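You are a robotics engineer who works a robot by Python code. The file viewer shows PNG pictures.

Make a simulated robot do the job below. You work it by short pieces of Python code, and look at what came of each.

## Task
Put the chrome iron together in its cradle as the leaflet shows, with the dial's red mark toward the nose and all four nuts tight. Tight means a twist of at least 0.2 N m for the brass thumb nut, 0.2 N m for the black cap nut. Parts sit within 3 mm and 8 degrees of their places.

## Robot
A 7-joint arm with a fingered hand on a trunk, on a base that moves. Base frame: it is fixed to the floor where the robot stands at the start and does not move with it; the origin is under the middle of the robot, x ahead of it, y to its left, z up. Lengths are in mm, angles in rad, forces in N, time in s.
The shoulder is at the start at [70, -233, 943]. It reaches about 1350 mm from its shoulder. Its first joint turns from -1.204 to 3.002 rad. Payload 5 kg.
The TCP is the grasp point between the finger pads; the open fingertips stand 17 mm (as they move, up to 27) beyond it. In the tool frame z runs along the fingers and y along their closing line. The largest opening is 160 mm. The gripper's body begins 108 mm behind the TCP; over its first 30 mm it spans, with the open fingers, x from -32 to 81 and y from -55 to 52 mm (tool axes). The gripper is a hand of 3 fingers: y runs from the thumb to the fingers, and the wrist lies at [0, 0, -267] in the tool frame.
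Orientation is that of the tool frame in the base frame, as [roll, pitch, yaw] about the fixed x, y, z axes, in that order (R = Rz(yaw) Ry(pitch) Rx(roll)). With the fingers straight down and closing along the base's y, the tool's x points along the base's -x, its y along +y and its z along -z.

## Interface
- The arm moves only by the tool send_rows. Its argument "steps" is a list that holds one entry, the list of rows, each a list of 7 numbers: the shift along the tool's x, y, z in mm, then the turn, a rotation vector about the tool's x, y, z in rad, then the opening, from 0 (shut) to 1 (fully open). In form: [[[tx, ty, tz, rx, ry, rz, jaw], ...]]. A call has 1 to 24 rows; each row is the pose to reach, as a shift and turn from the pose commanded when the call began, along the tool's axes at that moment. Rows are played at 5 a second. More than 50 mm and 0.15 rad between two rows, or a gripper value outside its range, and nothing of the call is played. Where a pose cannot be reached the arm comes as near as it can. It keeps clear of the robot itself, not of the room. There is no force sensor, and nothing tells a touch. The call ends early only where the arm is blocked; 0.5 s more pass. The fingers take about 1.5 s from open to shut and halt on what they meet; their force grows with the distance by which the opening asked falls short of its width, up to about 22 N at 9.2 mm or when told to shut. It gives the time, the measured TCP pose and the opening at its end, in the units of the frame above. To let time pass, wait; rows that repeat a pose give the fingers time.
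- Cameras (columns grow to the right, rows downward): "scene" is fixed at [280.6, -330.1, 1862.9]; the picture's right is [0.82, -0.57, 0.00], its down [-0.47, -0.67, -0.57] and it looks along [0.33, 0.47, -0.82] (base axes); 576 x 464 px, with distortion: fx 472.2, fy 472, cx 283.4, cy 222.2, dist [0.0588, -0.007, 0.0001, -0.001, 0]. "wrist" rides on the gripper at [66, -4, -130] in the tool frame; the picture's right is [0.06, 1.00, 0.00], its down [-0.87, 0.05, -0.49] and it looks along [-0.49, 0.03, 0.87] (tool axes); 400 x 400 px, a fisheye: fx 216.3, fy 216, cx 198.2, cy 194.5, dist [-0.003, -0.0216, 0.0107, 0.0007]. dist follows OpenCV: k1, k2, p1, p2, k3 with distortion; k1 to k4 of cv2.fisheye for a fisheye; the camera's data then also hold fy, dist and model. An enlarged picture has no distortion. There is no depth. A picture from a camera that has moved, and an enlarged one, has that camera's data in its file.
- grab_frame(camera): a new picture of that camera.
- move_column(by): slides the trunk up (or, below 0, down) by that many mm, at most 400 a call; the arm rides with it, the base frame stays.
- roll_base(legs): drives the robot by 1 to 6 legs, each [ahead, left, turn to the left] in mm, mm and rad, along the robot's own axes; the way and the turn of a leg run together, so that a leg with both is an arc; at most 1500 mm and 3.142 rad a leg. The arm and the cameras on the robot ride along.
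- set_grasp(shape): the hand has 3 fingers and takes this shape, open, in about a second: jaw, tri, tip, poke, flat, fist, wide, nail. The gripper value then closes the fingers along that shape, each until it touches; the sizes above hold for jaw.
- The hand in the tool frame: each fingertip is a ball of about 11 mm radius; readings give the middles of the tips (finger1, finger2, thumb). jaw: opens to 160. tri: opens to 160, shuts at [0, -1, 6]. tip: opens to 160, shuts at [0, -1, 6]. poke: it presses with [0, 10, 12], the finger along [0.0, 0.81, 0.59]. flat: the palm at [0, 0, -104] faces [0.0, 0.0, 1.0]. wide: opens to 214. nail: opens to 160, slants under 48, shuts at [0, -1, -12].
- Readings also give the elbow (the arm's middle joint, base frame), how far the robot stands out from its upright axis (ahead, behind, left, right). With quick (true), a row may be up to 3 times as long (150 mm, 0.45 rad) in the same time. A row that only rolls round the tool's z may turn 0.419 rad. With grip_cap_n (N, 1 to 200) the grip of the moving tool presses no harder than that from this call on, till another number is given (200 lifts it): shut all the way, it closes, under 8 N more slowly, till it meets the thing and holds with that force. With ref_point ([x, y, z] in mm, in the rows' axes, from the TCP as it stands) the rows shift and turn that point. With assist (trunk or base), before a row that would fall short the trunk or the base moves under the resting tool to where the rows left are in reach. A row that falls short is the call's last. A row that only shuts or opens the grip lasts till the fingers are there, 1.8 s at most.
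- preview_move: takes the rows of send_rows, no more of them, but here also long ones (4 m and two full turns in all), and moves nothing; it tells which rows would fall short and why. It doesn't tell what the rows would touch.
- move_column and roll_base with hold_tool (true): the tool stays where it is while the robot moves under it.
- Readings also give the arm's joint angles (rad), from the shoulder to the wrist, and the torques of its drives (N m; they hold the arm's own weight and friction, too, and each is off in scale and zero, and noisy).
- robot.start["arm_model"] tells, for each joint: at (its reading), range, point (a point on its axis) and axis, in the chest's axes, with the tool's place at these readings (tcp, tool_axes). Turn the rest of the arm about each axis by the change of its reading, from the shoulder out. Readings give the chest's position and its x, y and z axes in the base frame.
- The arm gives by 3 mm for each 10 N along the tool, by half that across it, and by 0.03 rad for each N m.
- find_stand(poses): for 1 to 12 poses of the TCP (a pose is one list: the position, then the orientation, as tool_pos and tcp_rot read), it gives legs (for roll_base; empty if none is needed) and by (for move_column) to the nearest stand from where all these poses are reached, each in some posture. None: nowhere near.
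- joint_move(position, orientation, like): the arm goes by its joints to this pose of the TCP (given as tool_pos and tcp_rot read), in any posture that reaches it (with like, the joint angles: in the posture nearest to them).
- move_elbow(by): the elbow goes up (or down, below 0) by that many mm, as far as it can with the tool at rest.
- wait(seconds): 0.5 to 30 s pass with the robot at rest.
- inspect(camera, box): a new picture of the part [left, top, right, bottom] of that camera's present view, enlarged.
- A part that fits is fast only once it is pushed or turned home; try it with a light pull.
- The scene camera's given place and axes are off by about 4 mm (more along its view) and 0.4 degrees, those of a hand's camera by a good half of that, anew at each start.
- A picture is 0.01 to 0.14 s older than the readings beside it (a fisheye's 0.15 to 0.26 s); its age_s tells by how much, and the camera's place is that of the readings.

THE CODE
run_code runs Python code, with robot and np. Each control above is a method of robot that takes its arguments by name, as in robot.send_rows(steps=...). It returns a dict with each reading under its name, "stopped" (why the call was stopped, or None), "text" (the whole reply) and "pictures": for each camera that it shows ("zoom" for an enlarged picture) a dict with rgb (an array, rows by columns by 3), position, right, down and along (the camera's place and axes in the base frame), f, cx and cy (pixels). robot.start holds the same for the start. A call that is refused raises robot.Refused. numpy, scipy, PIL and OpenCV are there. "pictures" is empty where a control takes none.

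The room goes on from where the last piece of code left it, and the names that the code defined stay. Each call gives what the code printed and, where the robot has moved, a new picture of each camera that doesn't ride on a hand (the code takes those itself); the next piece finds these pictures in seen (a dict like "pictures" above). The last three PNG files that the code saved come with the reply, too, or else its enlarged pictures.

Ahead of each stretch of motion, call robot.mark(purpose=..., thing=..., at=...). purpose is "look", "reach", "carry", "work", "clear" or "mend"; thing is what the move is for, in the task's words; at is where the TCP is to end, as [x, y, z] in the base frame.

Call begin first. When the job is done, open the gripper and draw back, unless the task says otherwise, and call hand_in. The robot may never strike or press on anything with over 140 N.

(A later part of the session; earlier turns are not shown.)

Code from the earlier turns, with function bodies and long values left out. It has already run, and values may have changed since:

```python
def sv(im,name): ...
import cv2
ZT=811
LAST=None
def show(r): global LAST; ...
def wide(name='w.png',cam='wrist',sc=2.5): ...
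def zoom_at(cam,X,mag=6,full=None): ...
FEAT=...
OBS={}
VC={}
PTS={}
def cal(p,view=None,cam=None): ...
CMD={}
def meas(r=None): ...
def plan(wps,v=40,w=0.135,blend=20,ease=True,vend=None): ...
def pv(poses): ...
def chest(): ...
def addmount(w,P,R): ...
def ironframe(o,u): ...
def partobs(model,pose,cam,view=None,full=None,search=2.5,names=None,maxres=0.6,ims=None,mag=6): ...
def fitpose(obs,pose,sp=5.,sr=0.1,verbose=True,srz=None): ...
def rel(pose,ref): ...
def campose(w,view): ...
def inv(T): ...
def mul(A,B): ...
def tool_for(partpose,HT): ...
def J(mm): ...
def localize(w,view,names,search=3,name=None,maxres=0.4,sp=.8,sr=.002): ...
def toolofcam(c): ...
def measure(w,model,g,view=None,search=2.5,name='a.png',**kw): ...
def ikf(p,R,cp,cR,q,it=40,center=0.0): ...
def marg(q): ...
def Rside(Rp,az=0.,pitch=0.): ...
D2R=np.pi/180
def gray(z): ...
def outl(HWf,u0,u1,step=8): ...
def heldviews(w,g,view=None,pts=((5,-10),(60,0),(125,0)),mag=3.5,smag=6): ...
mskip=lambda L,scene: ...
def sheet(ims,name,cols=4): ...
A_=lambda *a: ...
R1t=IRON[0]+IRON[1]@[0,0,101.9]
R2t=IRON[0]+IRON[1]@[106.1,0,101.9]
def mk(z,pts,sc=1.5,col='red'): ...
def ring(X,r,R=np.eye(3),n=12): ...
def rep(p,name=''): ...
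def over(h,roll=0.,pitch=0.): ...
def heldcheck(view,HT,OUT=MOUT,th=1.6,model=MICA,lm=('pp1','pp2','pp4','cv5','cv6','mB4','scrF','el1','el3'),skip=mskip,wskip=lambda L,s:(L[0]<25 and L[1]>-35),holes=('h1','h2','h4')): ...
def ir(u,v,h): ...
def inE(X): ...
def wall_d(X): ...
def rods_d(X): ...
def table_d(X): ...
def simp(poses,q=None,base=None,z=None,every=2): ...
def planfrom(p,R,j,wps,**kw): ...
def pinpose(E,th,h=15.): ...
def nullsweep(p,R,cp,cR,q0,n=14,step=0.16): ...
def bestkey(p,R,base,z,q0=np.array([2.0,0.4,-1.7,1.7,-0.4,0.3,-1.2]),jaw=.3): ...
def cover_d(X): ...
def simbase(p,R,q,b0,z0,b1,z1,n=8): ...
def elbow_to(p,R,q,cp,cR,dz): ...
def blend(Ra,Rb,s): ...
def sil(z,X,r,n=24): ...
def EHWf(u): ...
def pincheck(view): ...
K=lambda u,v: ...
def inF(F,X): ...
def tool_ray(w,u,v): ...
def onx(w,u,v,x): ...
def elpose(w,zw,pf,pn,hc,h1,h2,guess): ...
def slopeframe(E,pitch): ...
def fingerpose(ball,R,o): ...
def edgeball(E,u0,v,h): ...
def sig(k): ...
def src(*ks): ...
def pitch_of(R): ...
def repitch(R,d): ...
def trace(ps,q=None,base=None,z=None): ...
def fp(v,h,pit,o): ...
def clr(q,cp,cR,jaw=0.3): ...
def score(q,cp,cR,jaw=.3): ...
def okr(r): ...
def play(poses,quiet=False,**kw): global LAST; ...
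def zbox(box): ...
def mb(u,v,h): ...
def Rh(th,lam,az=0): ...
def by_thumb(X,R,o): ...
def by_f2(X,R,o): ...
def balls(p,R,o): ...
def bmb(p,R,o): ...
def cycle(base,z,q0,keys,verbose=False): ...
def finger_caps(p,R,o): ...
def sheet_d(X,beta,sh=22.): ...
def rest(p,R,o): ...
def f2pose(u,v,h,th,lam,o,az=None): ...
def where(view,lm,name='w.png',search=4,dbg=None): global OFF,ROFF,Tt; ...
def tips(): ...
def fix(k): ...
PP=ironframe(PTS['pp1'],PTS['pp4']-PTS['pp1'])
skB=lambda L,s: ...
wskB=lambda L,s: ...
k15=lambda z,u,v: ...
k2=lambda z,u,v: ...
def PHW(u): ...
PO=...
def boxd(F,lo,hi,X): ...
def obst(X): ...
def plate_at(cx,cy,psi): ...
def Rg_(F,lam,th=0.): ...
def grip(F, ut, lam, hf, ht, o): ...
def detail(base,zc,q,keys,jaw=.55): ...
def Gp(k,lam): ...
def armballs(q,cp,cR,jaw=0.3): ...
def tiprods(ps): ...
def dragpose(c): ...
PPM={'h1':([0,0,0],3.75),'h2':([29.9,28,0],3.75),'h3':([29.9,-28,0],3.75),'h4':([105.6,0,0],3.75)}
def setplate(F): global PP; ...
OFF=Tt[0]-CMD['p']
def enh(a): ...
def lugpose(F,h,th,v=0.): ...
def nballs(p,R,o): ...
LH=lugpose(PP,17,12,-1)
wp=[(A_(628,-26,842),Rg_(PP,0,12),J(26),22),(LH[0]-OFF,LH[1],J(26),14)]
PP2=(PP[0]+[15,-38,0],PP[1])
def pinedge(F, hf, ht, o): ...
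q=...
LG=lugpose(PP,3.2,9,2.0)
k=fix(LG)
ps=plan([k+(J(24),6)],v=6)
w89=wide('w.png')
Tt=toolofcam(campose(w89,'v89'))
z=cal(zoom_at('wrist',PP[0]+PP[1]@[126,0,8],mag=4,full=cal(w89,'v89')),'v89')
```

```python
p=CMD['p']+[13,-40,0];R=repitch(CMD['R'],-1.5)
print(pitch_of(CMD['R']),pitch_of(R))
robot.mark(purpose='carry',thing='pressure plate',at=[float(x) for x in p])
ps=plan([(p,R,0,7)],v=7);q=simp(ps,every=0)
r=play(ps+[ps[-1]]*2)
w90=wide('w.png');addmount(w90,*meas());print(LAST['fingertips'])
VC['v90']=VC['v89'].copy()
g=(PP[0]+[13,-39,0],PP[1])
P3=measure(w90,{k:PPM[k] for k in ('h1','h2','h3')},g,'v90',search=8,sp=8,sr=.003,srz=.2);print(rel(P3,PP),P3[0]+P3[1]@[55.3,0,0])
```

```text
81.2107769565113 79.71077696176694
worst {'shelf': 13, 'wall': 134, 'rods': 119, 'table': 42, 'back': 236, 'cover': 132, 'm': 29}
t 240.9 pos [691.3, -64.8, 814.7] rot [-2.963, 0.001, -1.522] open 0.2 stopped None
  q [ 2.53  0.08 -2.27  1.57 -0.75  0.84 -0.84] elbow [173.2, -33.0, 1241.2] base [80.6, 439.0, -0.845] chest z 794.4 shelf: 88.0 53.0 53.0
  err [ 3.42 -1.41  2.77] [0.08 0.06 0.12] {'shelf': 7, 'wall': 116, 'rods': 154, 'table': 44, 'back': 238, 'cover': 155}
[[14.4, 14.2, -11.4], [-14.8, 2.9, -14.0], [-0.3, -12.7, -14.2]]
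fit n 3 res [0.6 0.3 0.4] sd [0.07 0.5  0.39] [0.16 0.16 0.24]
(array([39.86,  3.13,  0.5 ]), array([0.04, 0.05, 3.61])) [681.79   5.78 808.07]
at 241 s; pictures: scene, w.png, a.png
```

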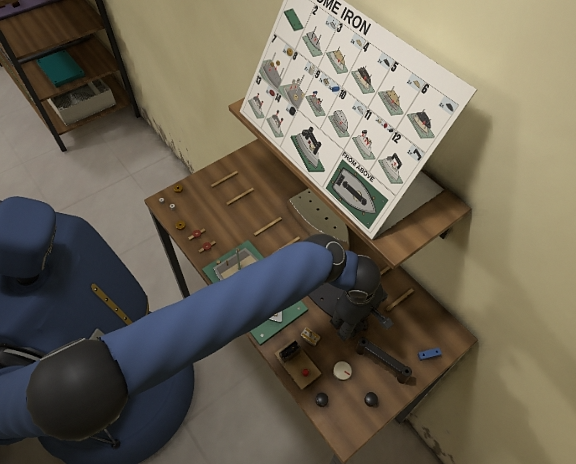

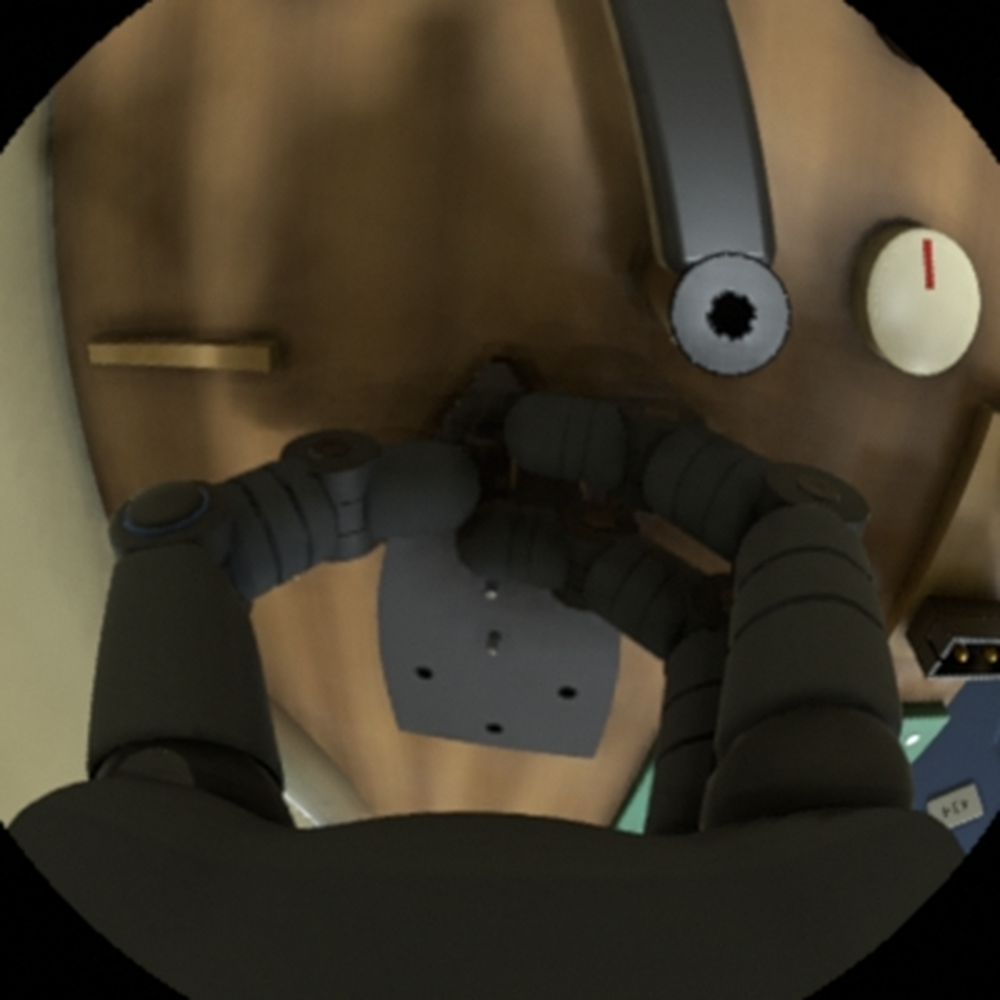

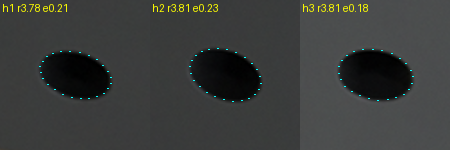

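```python
setplate(ironframe(np.r_[P3[0][:2],807.62],P3[1][:,0]*[1,1,0]))
def pinedge(F,ht=26.7,th=8.5,o=37.6,az=10):
    R=Rside(F[1],az*D2R,(90-th)*D2R);yh=R[:,1]*[1,1,0];yh/=np.linalg.norm(yh)
    X=F[0]+F[1]@[56.8,0,0]-8.75*yh;X[2]=ZT+ht
    return X-R@A_(0,-o/2-12.1,-14.1),R
PG=pinedge(PP);print([np.round(inF(PP,X)+[0,0,8],1) for X in nballs(*PG,37.6)],[np.round(inF(PP,X)+[0,0,8],1) for X in nballs(*PG,46)])
OFF=A_(3.5,-1,0);ROFF=np.eye(3)
PH=pinedge(PP,38,11)
robot.mark(purpose='reach',thing='pressure plate',at=[float(x) for x in PG[0]])
wp=[(CMD['p'],CMD['R'],J(34),5),(CMD['p']+[-14,26,3],blend(CMD['R'],PH[1],.4),J(46),14),fix(PH)+(J(46),12)]
ps=plan(wp,v=14);q=simp(ps,every=0)
print([np.round(inF(PP,nballs(p+OFF,R,j*160)[2]),0) for p,R,j in ps])
r=play(ps+[ps[-1]]*2)
w91=where('v91',['pp1','pp2','pp3','pp4','scrF','scrN','cv4','cv5'],search=5)
print([np.round(inF(PP,X)+[0,0,8],1) for X in tips()],LAST['fingertips'])
```

```text
[array([ 80.3, -46.6,  15.9]), array([ 50.7, -51.8,  15.9]), array([55.3,  8.6, 26.7])] [array([ 81. , -50.7,  15.3]), array([ 51.4, -55.9,  15.3]), array([54.6, 12.7, 27.3])]
worst {'shelf': 13, 'wall': 124, 'rods': 97, 'table': 40, 'back': 228, 'cover': 109, 'm': 30}
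[array([127.,  16.,  21.]), array([126.,  27.,  24.]), array([114.,  25.,  25.]), array([100.,  23.,  27.]), array([87., 20., 28.]), array([74., 17., 29.]), array([61., 14., 30.]), array([55., 13., 31.])]
t 243.7 pos [662.4, -2.9, 817.0] rot [-2.953, 0.0, -1.282] open 47.1 stopped None
  q [ 2.57  0.11 -2.21  1.7  -0.7   0.83 -0.95] elbow [143.1, -30.0, 1255.3] base [80.7, 439.0, -0.845] chest z 794.4 shelf: 122.0 70.0 70.0
  err [ 2.06 -2.83 -0.88] [-0.06  0.19  0.07] {'shelf': 24, 'wall': 144, 'rods': 100, 'table': 48, 'back': 229, 'cover': 108}
loc v91 ['pp1', 'pp3', 'pp4', 'scrF'] res [1.  0.4 0.7 2.5] world corr [0.12 1.6  0.05] [-0.11 -0.13  0.13] sd [0.31 0.66 0.23]
true-cmd [ 2.64 -2.05  0.26] [-0.1   0.03  0.21]
[array([ 82.3, -51.2,  23.7]), array([ 52.4, -56.6,  23.5]), array([55.6, 11.1, 37.8])] [[15.3, 33.3, -11.7], [-15.0, 33.3, -11.5], [0.1, -34.2, -13.0]]
at 244 s; pictures: scene, w.png, dbg.png
```

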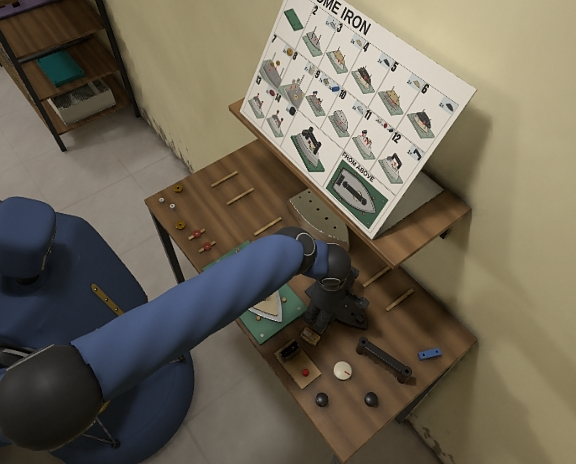

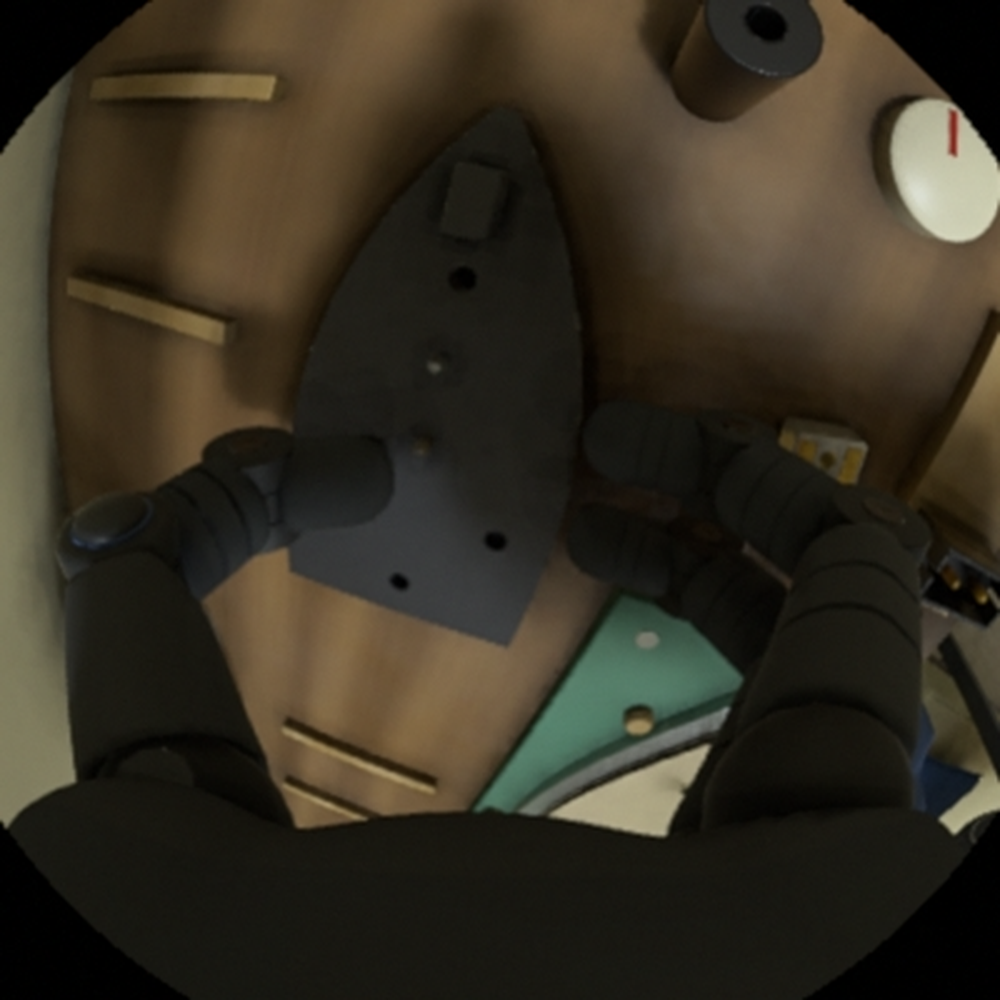

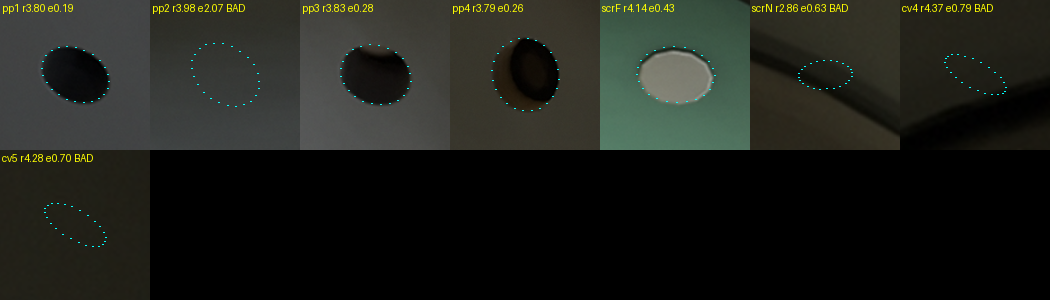

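```python
for k_,u in (('pin1',56.8),('pin2',82.7)): FEAT.pop(k_,None)
def where2(view,lm,name='w.png',**kw):
    return where(view,lm,name,**kw)
OBS.pop('v91');VC.pop('v91');localize(w91,'v91',['pp1','pp3','pp4'],search=4,maxres=.6,sp=3,sr=.003,name='dbg.png')
Tt=toolofcam(campose(w91,'v91'));OFF=Tt[0]-CMD['p'];ROFF=Tt[1]@CMD['R'].T;print(OFF,[np.round(inF(PP,X)+[0,0,8],1) for X in tips()])
PG=pinedge(PP);k=fix(PG);k=(k[0]-[0.5,0,0.7],k[1])
ps=plan([k+(J(46),5)],v=5)
r=play(ps+[ps[-1]]*2)
w92=where('v92',['pp1','pp3','pp4'],search=4)
print([np.round(inF(PP,X)+[0,0,8],1) for X in tips()],LAST['fingertips'])
```

```text
loc v91 ['pp1', 'pp3', 'pp4'] res [0.3 0.4 0.2] world corr [ 0.33  1.59 -0.24] [-0.05 -0.03  0.06] sd [0.37 0.46 0.19]
[ 2.71 -1.92  0.04] [array([ 82.1, -51.2,  23.5]), array([ 52.3, -56.5,  23.3]), array([55.5, 11.2, 37.5])]
t 245.3 pos [663.6, -1.3, 807.0] rot [-2.993, -0.001, -1.283] open 47.1 stopped None
  q [ 2.57  0.08 -2.22  1.68 -0.71  0.85 -0.96] elbow [156.6, -24.1, 1254.1] base [80.6, 439.0, -0.845] chest z 794.4 shelf: 109.0 68.0 68.0
  err [ 3.77 -1.91 -0.06] [-0.09  0.1   0.15] {'shelf': 21, 'wall': 140, 'rods': 100, 'table': 40, 'back': 233, 'cover': 101}
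loc v92 ['pp1', 'pp3', 'pp4'] res [0.2 0.2 0.1] world corr [-0.38  1.39 -0.63] [ 0.04 -0.09 -0.04] sd [0.48 0.63 0.22]
true-cmd [ 3.51 -1.84 -0.48] [-0.04  0.02  0.2 ]
[array([ 81.3, -50.6,  13.6]), array([ 51.5, -55.9,  13.3]), array([54.7, 12.3, 24.9])] [[15.3, 33.3, -11.7], [-15.0, 33.3, -11.5], [0.1, -34.2, -13.0]]
at 245 s; pictures: scene, w.png, dbg.png
```

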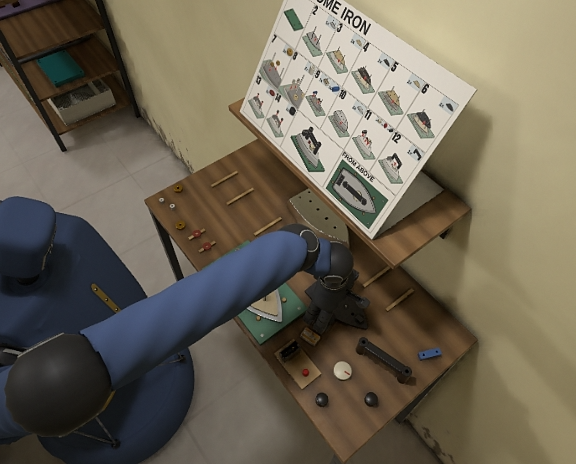

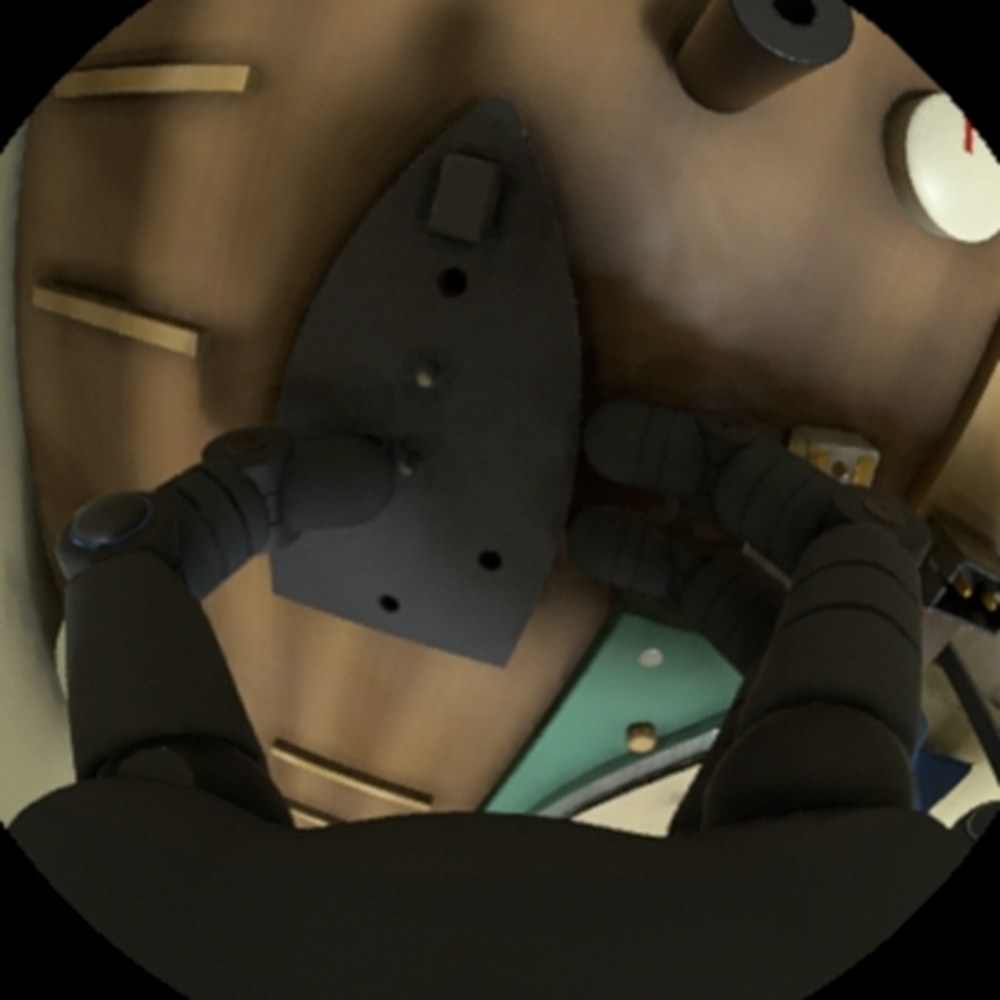

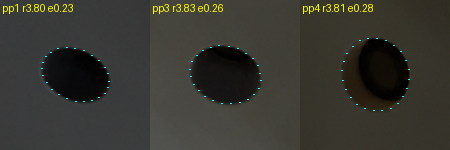

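```python
p=CMD['p']+[0,0,1.7];R=CMD['R']
r=play([(p,R,J(46))]*2+[(p,R,J(27))]*4)
w93=where('v93',['pp1','pp3','pp4'],search=4)
print([np.round(inF(PP,X)+[0,0,8],1) for X in tips()],LAST['fingertips'])
fc=cal(w93,'v93');T_=tips()
sheet([enh(mk(cal(zoom_at('wrist',X,mag=5,full=fc),'v93'),[],sc=1.5)) for X in (PP[0]+PP[1]@[57,3,6],(T_[0]+T_[1])/2+[6,0,-8])],'a.png',2)
```

```text
t 247.2 pos [663.4, -1.6, 808.5] rot [-2.993, -0.003, -1.282] open 37.4 stopped None
  q [ 2.57  0.08 -2.23  1.68 -0.7   0.85 -0.96] elbow [154.3, -22.2, 1259.7] base [80.6, 439.0, -0.845] chest z 794.7 shelf: 109.0 66.0 66.0
  err [ 3.57 -2.21 -0.26] [-0.2   0.07  0.21] {'shelf': 20, 'wall': 140, 'rods': 99, 'table': 41, 'back': 233, 'cover': 100}
loc v93 ['pp1', 'pp3', 'pp4'] res [0.2 0.2 0.1] world corr [-1.31  1.75  0.29] [ 0.   -0.04 -0.04] sd [0.48 0.64 0.22]
true-cmd [ 3.61 -0.98 -0.31] [-0.08  0.01  0.23]
[array([ 79.4, -47.1,  14.3]), array([ 50.5, -52.4,  15.4]), array([54.4,  8. , 25.6])] [[14.8, 30.1, -10.1], [-14.6, 30.1, -11.2], [-0.1, -29.6, -12.5]]
at 247 s; pictures: scene, w.png, dbg.png, a.png
```

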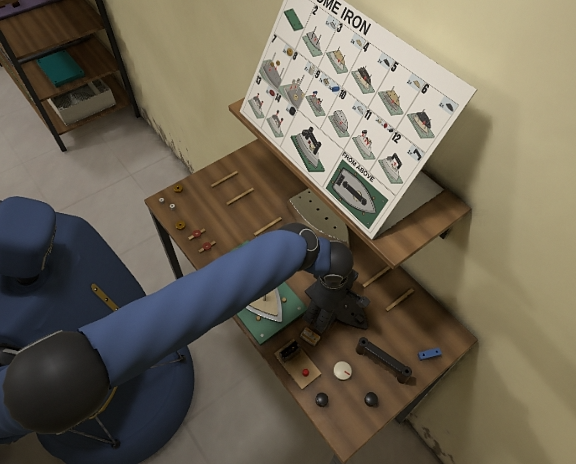

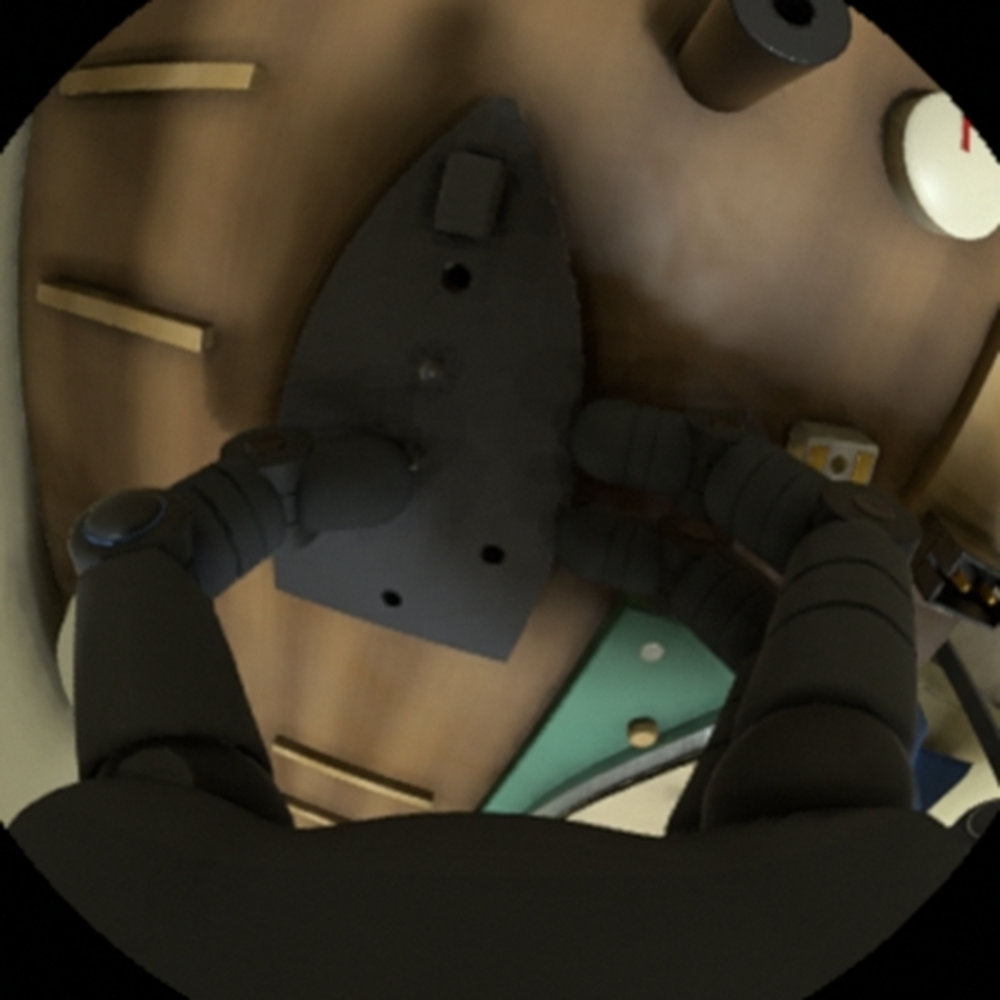

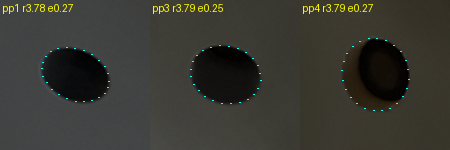

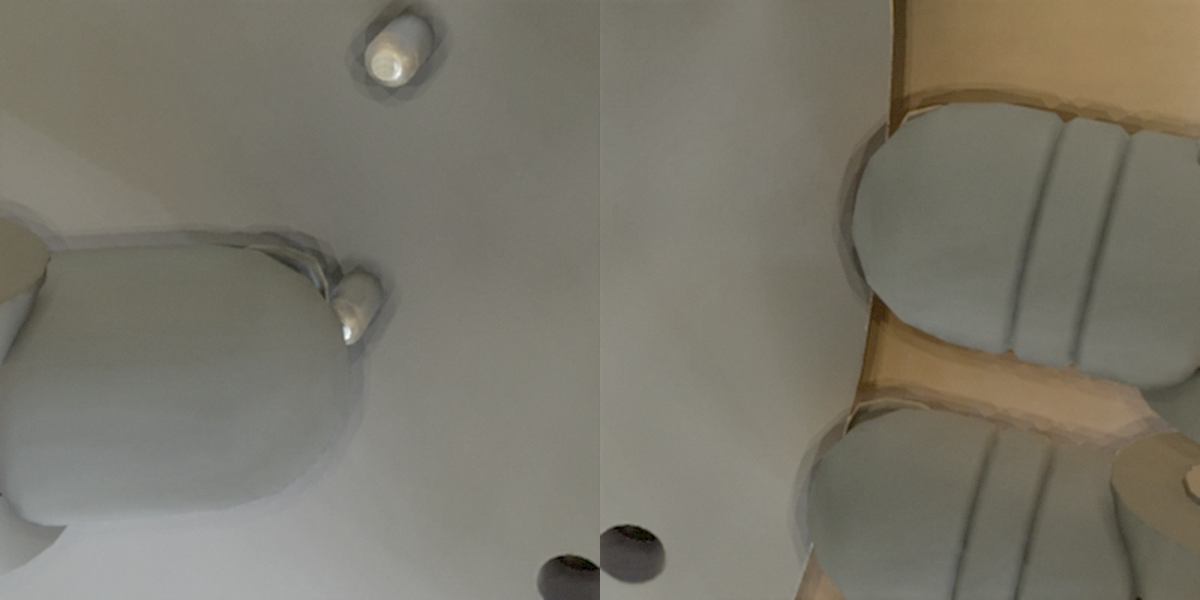

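```python
HTP=mul(inv(Tt),PP)
robot.mark(purpose='carry',thing='pressure plate',at=[float(x) for x in ir(60,-20,15)])
ps=plan([(CMD['p']+[-3,0,14],CMD['R'],None,5)],v=5)
r=play(ps+[ps[-1]]*2)
def inhand(w,view,HT,model,search=3,names=None,name='a.png',**kw):
    VC[view]=np.zeros(6);T=toolofcam(campose(w,view));g=mul(T,HT)
    ims=[];ob=partobs(model,g,'wrist',view,w,search=search,ims=ims,names=names);sheet(ims,name,7)
    P=fitpose(ob,g,**kw);H=mul(inv(T),P);print('in hand change',rel(H,HT));return H,P
w94=wide('w.png');addmount(w94,*meas());print(LAST['fingertips'],LAST['joint torques'])
H1,P1=inhand(w94,'v94',HTP,PPM,search=6,names=['h1','h3','h4'],sp=8,sr=.1)
print(P1[0],P1[1][2])
```

```text
t 248.6 pos [661.6, -2.0, 822.6] rot [-2.999, 0.0, -1.284] open 35.4 stopped None
  q [ 2.59  0.08 -2.23  1.67 -0.71  0.88 -0.97] elbow [155.6, -14.6, 1260.3] base [80.6, 439.0, -0.845] chest z 794.6 shelf: 111.0 59.0 59.0
  err [ 4.77 -2.61 -0.16] [-0.13  0.45  0.09] {'shelf': 13, 'wall': 143, 'rods': 99, 'table': 54, 'back': 232, 'cover': 107}
[[14.4, 29.8, -12.2], [-15.2, 29.1, -12.6], [0.5, -30.1, -12.0]] [45.27, 11.91, 12.19, -18.78, 0.67, -0.36, -0.14]
fit n 3 res [0. 0. 0.] sd [0.08 0.2  0.52] [0.48 0.74 0.14]
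in hand change (array([-0.1 ,  0.67, -1.83]), array([-1.75, -0.53, -0.07]))
[673.33  58.64 818.07] [ 0.01 -0.03  1.  ]
at 249 s; pictures: scene, w.png, a.png
```

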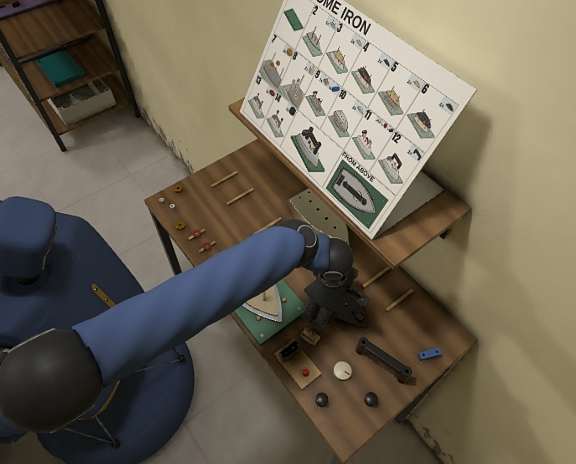

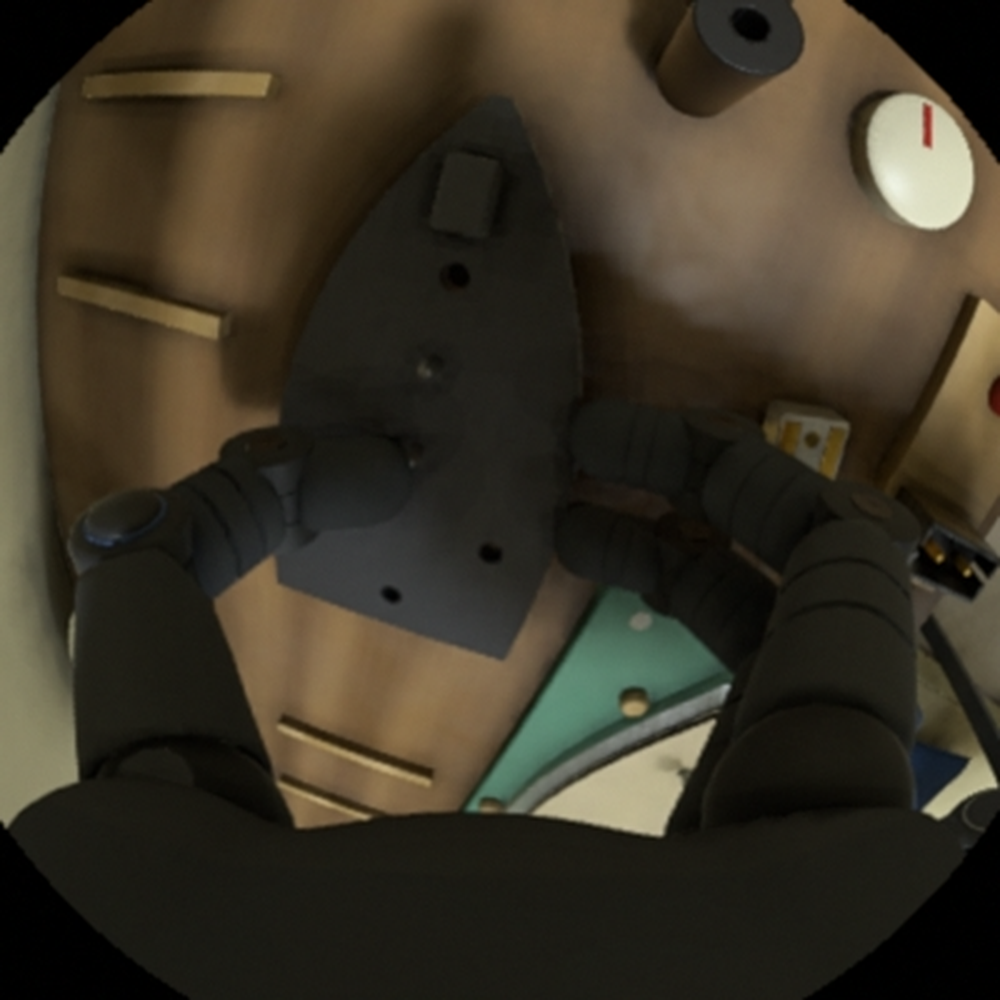

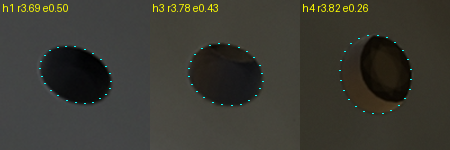

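```python
zA=zoom_at('wrist',P1[0]+P1[1]@[57,0,5],mag=8,full=cal(w94,'v94'))
r=show(robot.wait(seconds=1.5))
w95=wide('w.png');print(LAST['fingertips'])
H2,P2=inhand(w95,'v95',H1,PPM,search=2,names=['h1','h3','h4'],sp=8,sr=.1)
zB2=zoom_at('wrist',P1[0]+P1[1]@[57,0,5],mag=8,full=cal(w94,'v94'))
sheet([enh(zA['rgb']),enh(zB2['rgb'])],'a.png',2)
a=cv2.cvtColor(zA['rgb'],cv2.COLOR_RGB2GRAY).astype(np.float32);b=cv2.cvtColor(zB2['rgb'],cv2.COLOR_RGB2GRAY).astype(np.float32);print(cv2.phaseCorrelate(a,b))
```

```text
t 250.1 pos [661.5, -1.6, 822.5] rot [-2.989, 0.0, -1.282] open 35.4 stopped None
  q [ 2.59  0.09 -2.22  1.68 -0.71  0.87 -0.96] elbow [151.7, -19.6, 1261.3] base [80.6, 439.0, -0.845] chest z 794.6 shelf: 114.0 61.0 61.0
[[14.4, 29.8, -12.2], [-15.2, 29.1, -12.6], [0.5, -30.1, -12.0]]
fit n 3 res [0. 0. 0.] sd [0.08 0.2  0.52] [0.48 0.73 0.14]
in hand change (array([ 0.05,  0.01, -0.04]), array([ 0.02, -0.15, -0.03]))
((-0.012571834650088931, -0.05118597243890122), 1.0118406997680665)
at 250 s; pictures: scene, w.png, a.png
```

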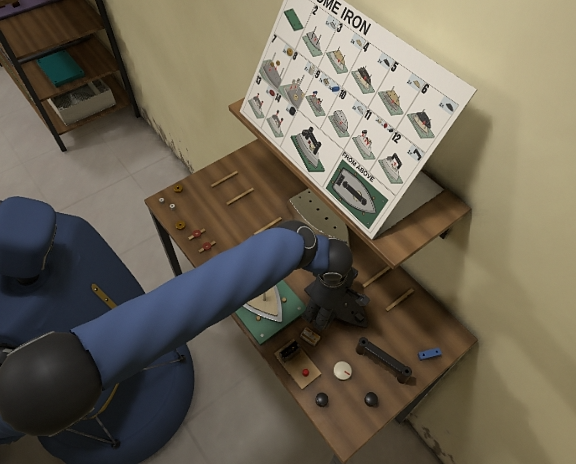

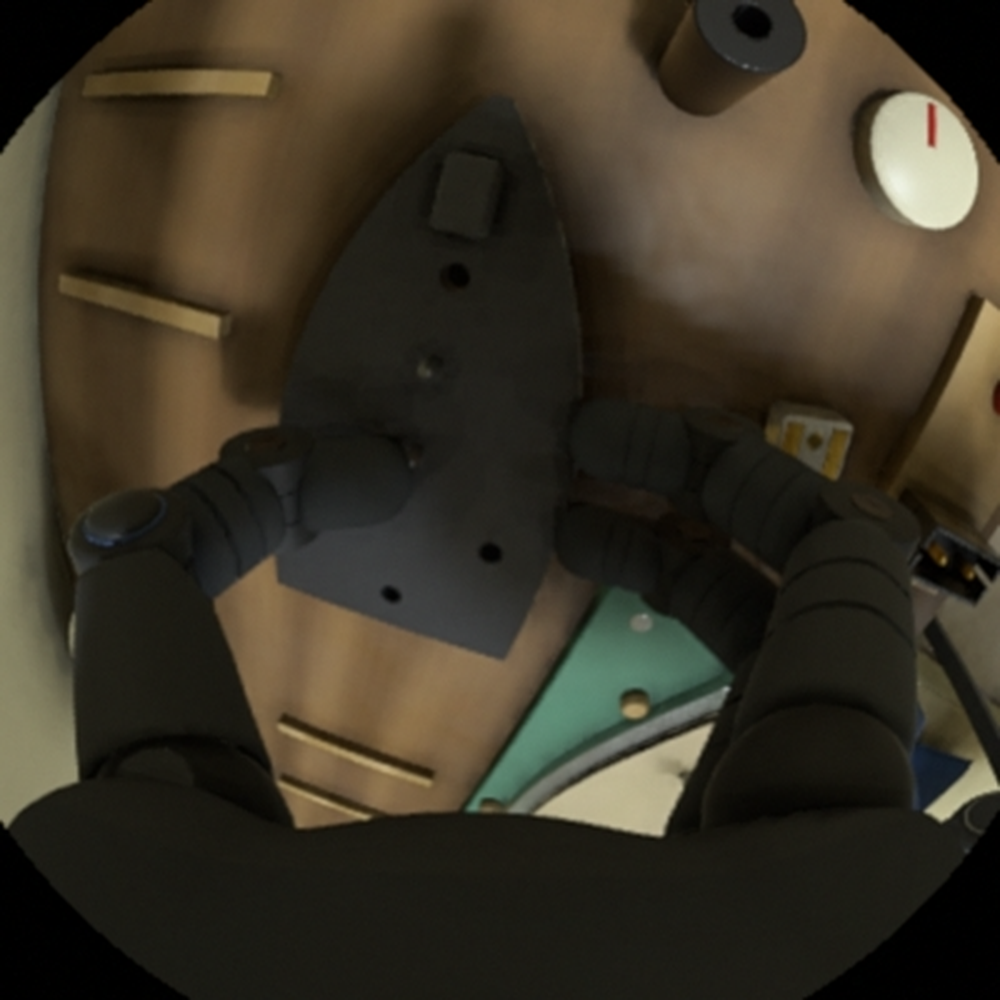

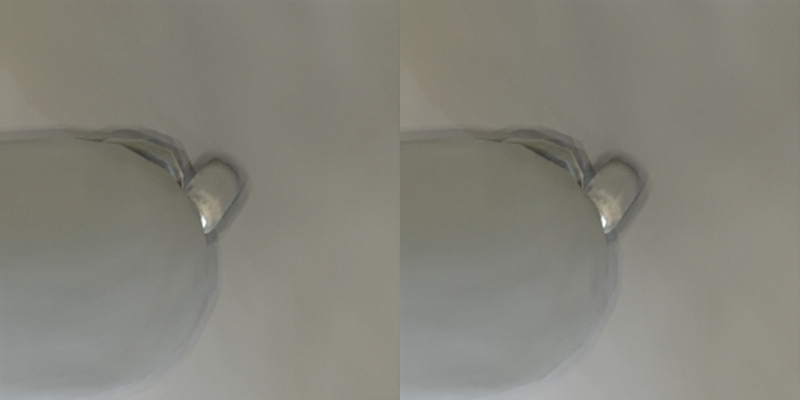

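```python
HTP=H2
T5=tool_for(over(122),HTP);print(T5[0],pitch_of(T5[1]))
R0_=CMD['R'];Rf=T5[1];pf_=T5[0]-A_(4,-1,0)
wp=[(A_(640,22,835),R0_,None,8),(A_(612,40,872),blend(R0_,Rf,.3),None,15),(A_(592,55,945),blend(R0_,Rf,.7),None,22),(pf_+[25,-25,8],Rf,None,22),(pf_,Rf,None,10)]
ps=plan(wp,v=20,w=.05);q=simp(ps,every=3);print(len(ps));pv(ps[:24])
```

```text
[510.07 142.56 942.85] 79.56408591372431
0 [655.   3. 824.] [ 2.59  0.09 -2.22  1.69 -0.71  0.87 -0.96] {'shelf': 19, 'wall': 155, 'rods': 93, 'table': 55, 'back': 230, 'cover': 114, 'm': 34} [ 147.  -22. 1261.]
3 [642.  20. 834.] [ 2.61  0.11 -2.19  1.73 -0.72  0.87 -0.93] {'shelf': 26, 'wall': 167, 'rods': 73, 'table': 64, 'back': 226, 'cover': 118, 'm': 35} [ 134.  -18. 1268.]
6 [619.  36. 863.] [ 2.66  0.14 -2.17  1.76 -0.73  0.9  -0.9 ] {'shelf': 46, 'wall': 189, 'rods': 49, 'table': 93, 'back': 217, 'cover': 145, 'm': 30} [ 105.  -12. 1281.]
9 [600.  49. 915.] [ 2.73  0.16 -2.14  1.75 -0.76  0.97 -0.89] {'shelf': 64, 'wall': 207, 'rods': 45, 'table': 144, 'back': 208, 'cover': 188, 'm': 24} [  75.    5. 1297.]
12 [571.  77. 947.] [ 2.78  0.19 -2.1   1.79 -0.78  1.   -0.84] {'shelf': 76, 'wall': 236, 'rods': 61, 'table': 176, 'back': 198, 'cover': 230, 'm': 18} [  41.   15. 1308.]
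15 [529. 120. 950.] [ 2.81  0.25 -2.01  1.89 -0.78  0.99 -0.74] {'shelf': 110, 'wall': 275, 'rods': 80, 'table': 178, 'back': 188, 'cover': 251, 'm': 15} [   5.   12. 1312.]
18 [509. 140. 944.] [ 2.82  0.27 -1.98  1.94 -0.78  0.97 -0.69] {'shelf': 130, 'wall': 294, 'rods': 85, 'table': 172, 'back': 184, 'cover': 255, 'm': 14} [  -8.    8. 1311.]
19 [506. 144. 943.] [ 2.82  0.28 -1.97  1.95 -0.78  0.97 -0.68] {'shelf': 134, 'wall': 297, 'rods': 82, 'table': 171, 'back': 183, 'cover': 256, 'm': 14} [ -10.    8. 1311.]
worst {'shelf': 19, 'wall': 155, 'rods': 40, 'table': 55, 'back': 183, 'cover': 114, 'm': 14}
20
preview: every row is in reach
fingertips at the last pose, as now bent (base frame): [[483.0, 119.0, 949.0], [477.0, 148.0, 949.0], [537.0, 147.0, 960.0]]
at 250 s; pictures: scene
```

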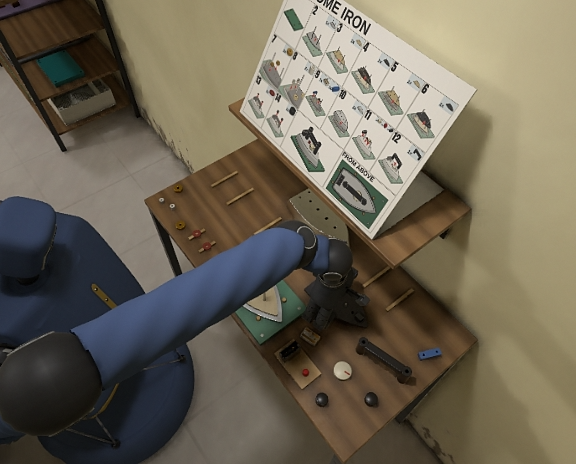

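```python
r=play(ps+[ps[-1]]*2)
w96=wide('w.png');addmount(w96,*meas());print(LAST['fingertips'])
H3,P3=inhand(w96,'v96',HTP,PPM,search=3,names=['h1','h3','h4'],sp=8,sr=.1);rep(P3)
z=cal(zoom_at('scene',ir(55,0,110),mag=5));sv(z['rgb'],'b.png')
```

```text
t 254.5 pos [510.0, 139.6, 943.2] rot [-2.963, 0.004, -1.339] open 35.0 stopped None
  q [ 2.75  0.29 -1.88  1.93 -0.92  0.95 -0.74] elbow [4.3, -17.1, 1297.3] base [80.6, 439.0, -0.845] chest z 793.5 shelf: 298.0 213.0 186.0
  err [ 3.93 -3.96  0.35] [-0.1   0.18  0.15] {'shelf': 131, 'wall': 290, 'rods': 86, 'table': 172, 'back': 186, 'cover': 252}
[[15.4, 30.5, -11.1], [-16.1, 29.0, -11.1], [0.5, -30.1, -12.0]]
fit n 3 res [0. 0. 0.] sd [0.1  0.19 0.52] [0.53 0.75 0.16]
in hand change (array([0.15, 0.06, 0.31]), array([-0.05,  0.96, -0.09]))
 h1 [  1.53  -0.81 121.5 ] h4 [  1.41  -0.59 119.5 ] rot [-0.23  1.08  0.12]
at 255 s; pictures: scene, w.png, a.png, b.png
```

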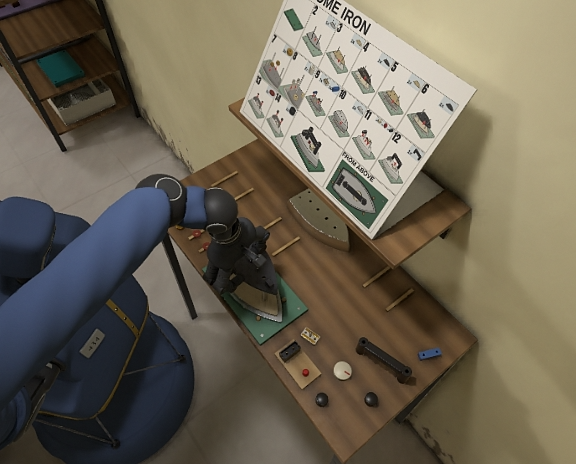

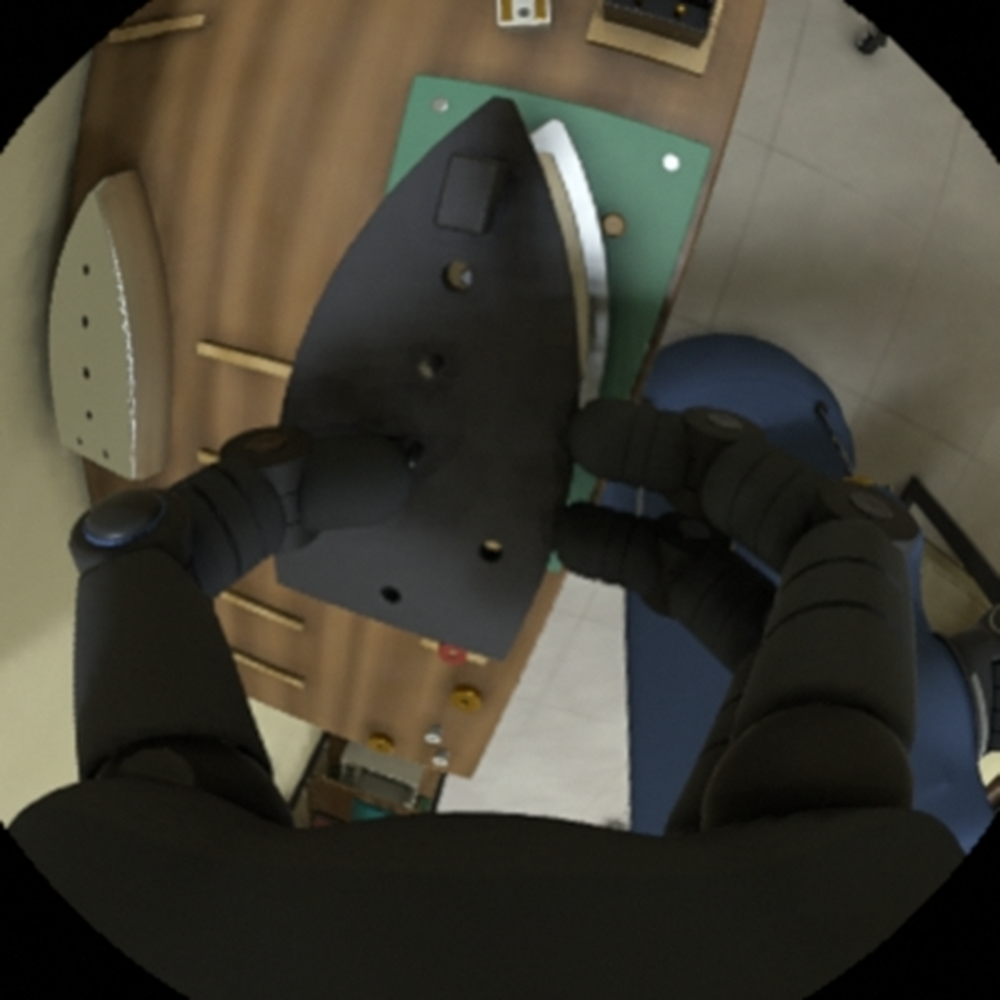

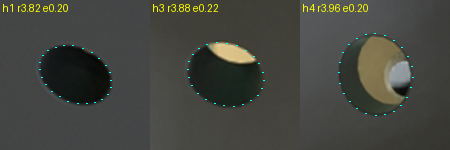

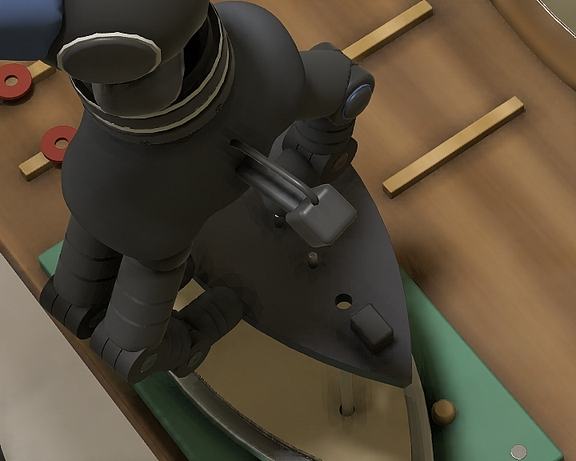

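```python
print(list(PTS.keys()))
print(PPM)
w97=where('v97',['scrF','scrN','cv3','cv4','cv5','cv6','wash1','wash2','nutA','nutB'])
print(Tt[0])
```

```text
['cv1', 'cv2', 'cv3', 'cv4', 'cv5', 'cv6', 'el1', 'el2', 'el3', 'el4', 'mA1', 'mA2', 'mA3', 'mA4', 'mB1', 'mB2', 'mB3', 'mB4', 'nutA', 'nutB', 'pp1', 'pp2', 'pp3', 'pp4', 'scrF', 'scrN', 'wash1', 'wash2']
{'h1': ([0, 0, 0], 3.75), 'h2': ([29.9, 28, 0], 3.75), 'h3': ([29.9, -28, 0], 3.75), 'h4': ([105.6, 0, 0], 3.75)}
loc v97 ['scrF', 'scrN', 'cv3', 'cv4', 'cv5', 'cv6', 'wash1', 'nutA', 'nutB'] res [0.1 0.1 0.1 0.1 0.1 0.1 0.1 0.1 0.1] world corr [-1.35 -0.31 -0.79] [-0.06 -0.17  0.  ] sd [0.37 0.41 0.17]
true-cmd [ 2.72 -3.   -1.73] [0.05 0.01 0.16]
[508.79 140.56 941.12]
at 255 s; pictures: w.png, dbg.png
```

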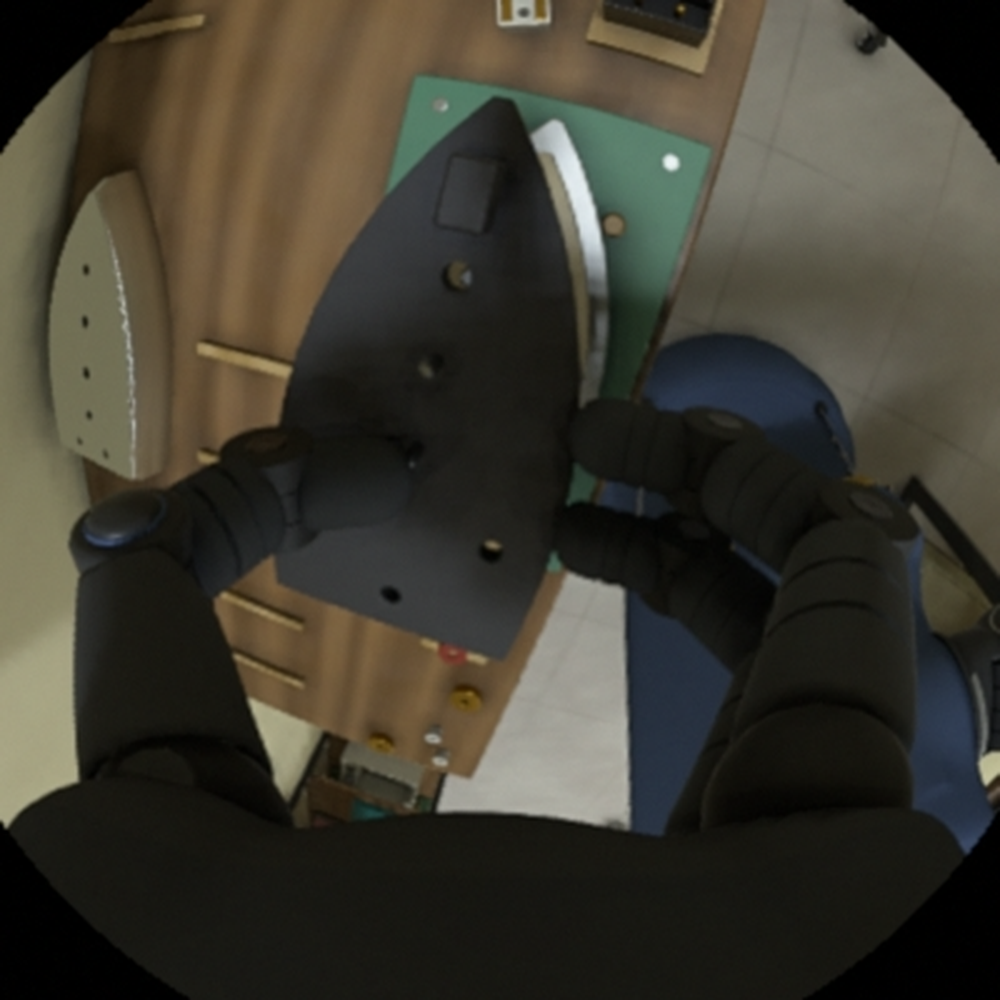

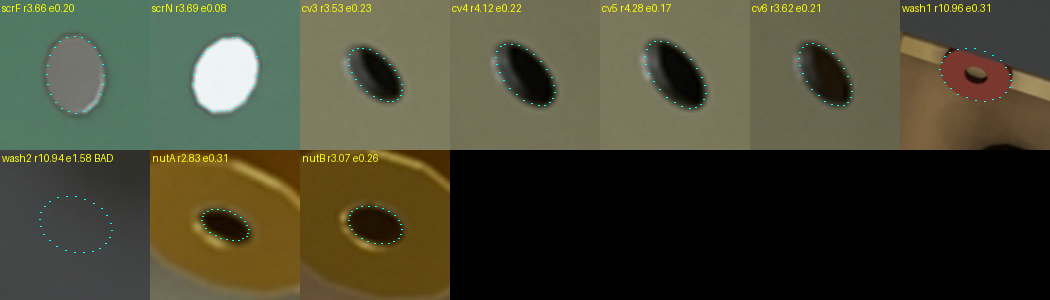

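```python
g=mul(Tt,H3)
ims=[];ob=partobs(PPM,g,'wrist','v97',w97,search=2.5,ims=ims)
ob2=partobs(PPM,g,'scene',search=3,ims=ims)
sheet(ims,'a.png',8)
rep(g,'pred')
P=fitpose(ob,g,sp=3,sr=.02);rep(P,'wrist')
P2=fitpose(ob+ob2,g,sp=3,sr=.02);rep(P2,'both')
fc=cal(w97,'v97');za=cal(zoom_at('wrist',R2t+[0,0,2],mag=8,full=fc),'v97')
zs=cal(zoom_at('scene',g[0]+g[1]@[65,0,0],mag=6))
sheet([mk(za,ring(R2t,2.5)+ring(P[0]+P[1]@[105.6,0,0],3.75,P[1])),mk(zs,[P[0]+P[1]@np.array(o[0]) for o in PO]+ring(R1t,2.5)+ring(R2t,2.5))],'b.png',2)
```

```text
pred h1 [  1.92  -1.79 120.63] h4 [  1.81  -1.55 118.76] rot [-0.06  1.01  0.13]
fit n 3 res [0. 0. 0.] sd [0.09 0.17 0.43] [0.44 0.6  0.14]
wrist h1 [  1.91  -1.79 120.61] h4 [  1.79  -1.57 118.75] rot [-0.07  1.    0.12]
fit n 5 res [ 4.1  4.4  4.7 15.3  0.6] sd [0.06 0.12 0.25] [0.19 0.34 0.08]
both h1 [  2.84  -1.59 121.44] h4 [  2.73  -2.2  122.58] rot [ 2.56 -0.63 -0.31]
Traceback (most recent call last):
  File "code254", line 10, in <module>
    sheet([mk(za,ring(R2t,2.5)+ring(P[0]+P[1]@[105.6,0,0],3.75,P[1])),mk(zs,[P[0]+P[1]@np.array(o[0]) for o in PO]+ring(R1t,2.5)+ring(R2t,2.5))],'b.png',2)
                                                                                  ~~~~^~~~~~~~~~~~~~~
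ValueError: matmul: Input operand 1 does not have enough dimensions (has 0, gufunc core with signature (n?,k),(k,m?)->(n?,m?) requires 1)
at 255 s; pictures: a.png
```

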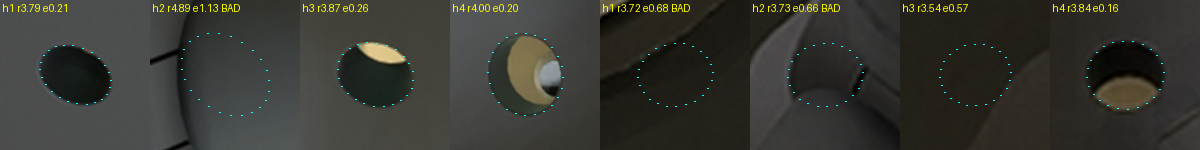

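```python
P2=fitpose(ob+[o for o in ob2 if o[0]=='h4'],g,sp=3,sr=.02);rep(P2,'both')
print(type(PO),np.shape(PO), PO[:2])
fc=cal(w97,'v97');za=cal(zoom_at('wrist',R2t+[0,0,2],mag=8,full=fc),'v97')
zs=cal(zoom_at('scene',g[0]+g[1]@[95,0,0],mag=7))
PO_=[np.array(o[0]) if np.ndim(o[0])>0 else np.r_[o[:2],0] for o in PO]
sheet([mk(za,ring(R2t,2.5)+ring(P[0]+P[1]@[105.6,0,0],3.75,P[1])),mk(zs,[P[0]+P[1]@o for o in PO_]+ring(P[0]+P[1]@[105.6,0,0],3.75,P[1]))],'b.png',2)
```

```text
fit n 4 res [1.  1.2 1.8 2.1] sd [0.07 0.12 0.28] [0.2  0.37 0.08]
both h1 [  2.28  -1.77 120.95] h4 [  2.18  -1.95 121.09] rot [ 1.   -0.08 -0.1 ]
<class 'numpy.ndarray'> (96, 2) [[-14.7  43.6]
 [-14.7 -43.6]]
at 255 s; pictures: b.png
```

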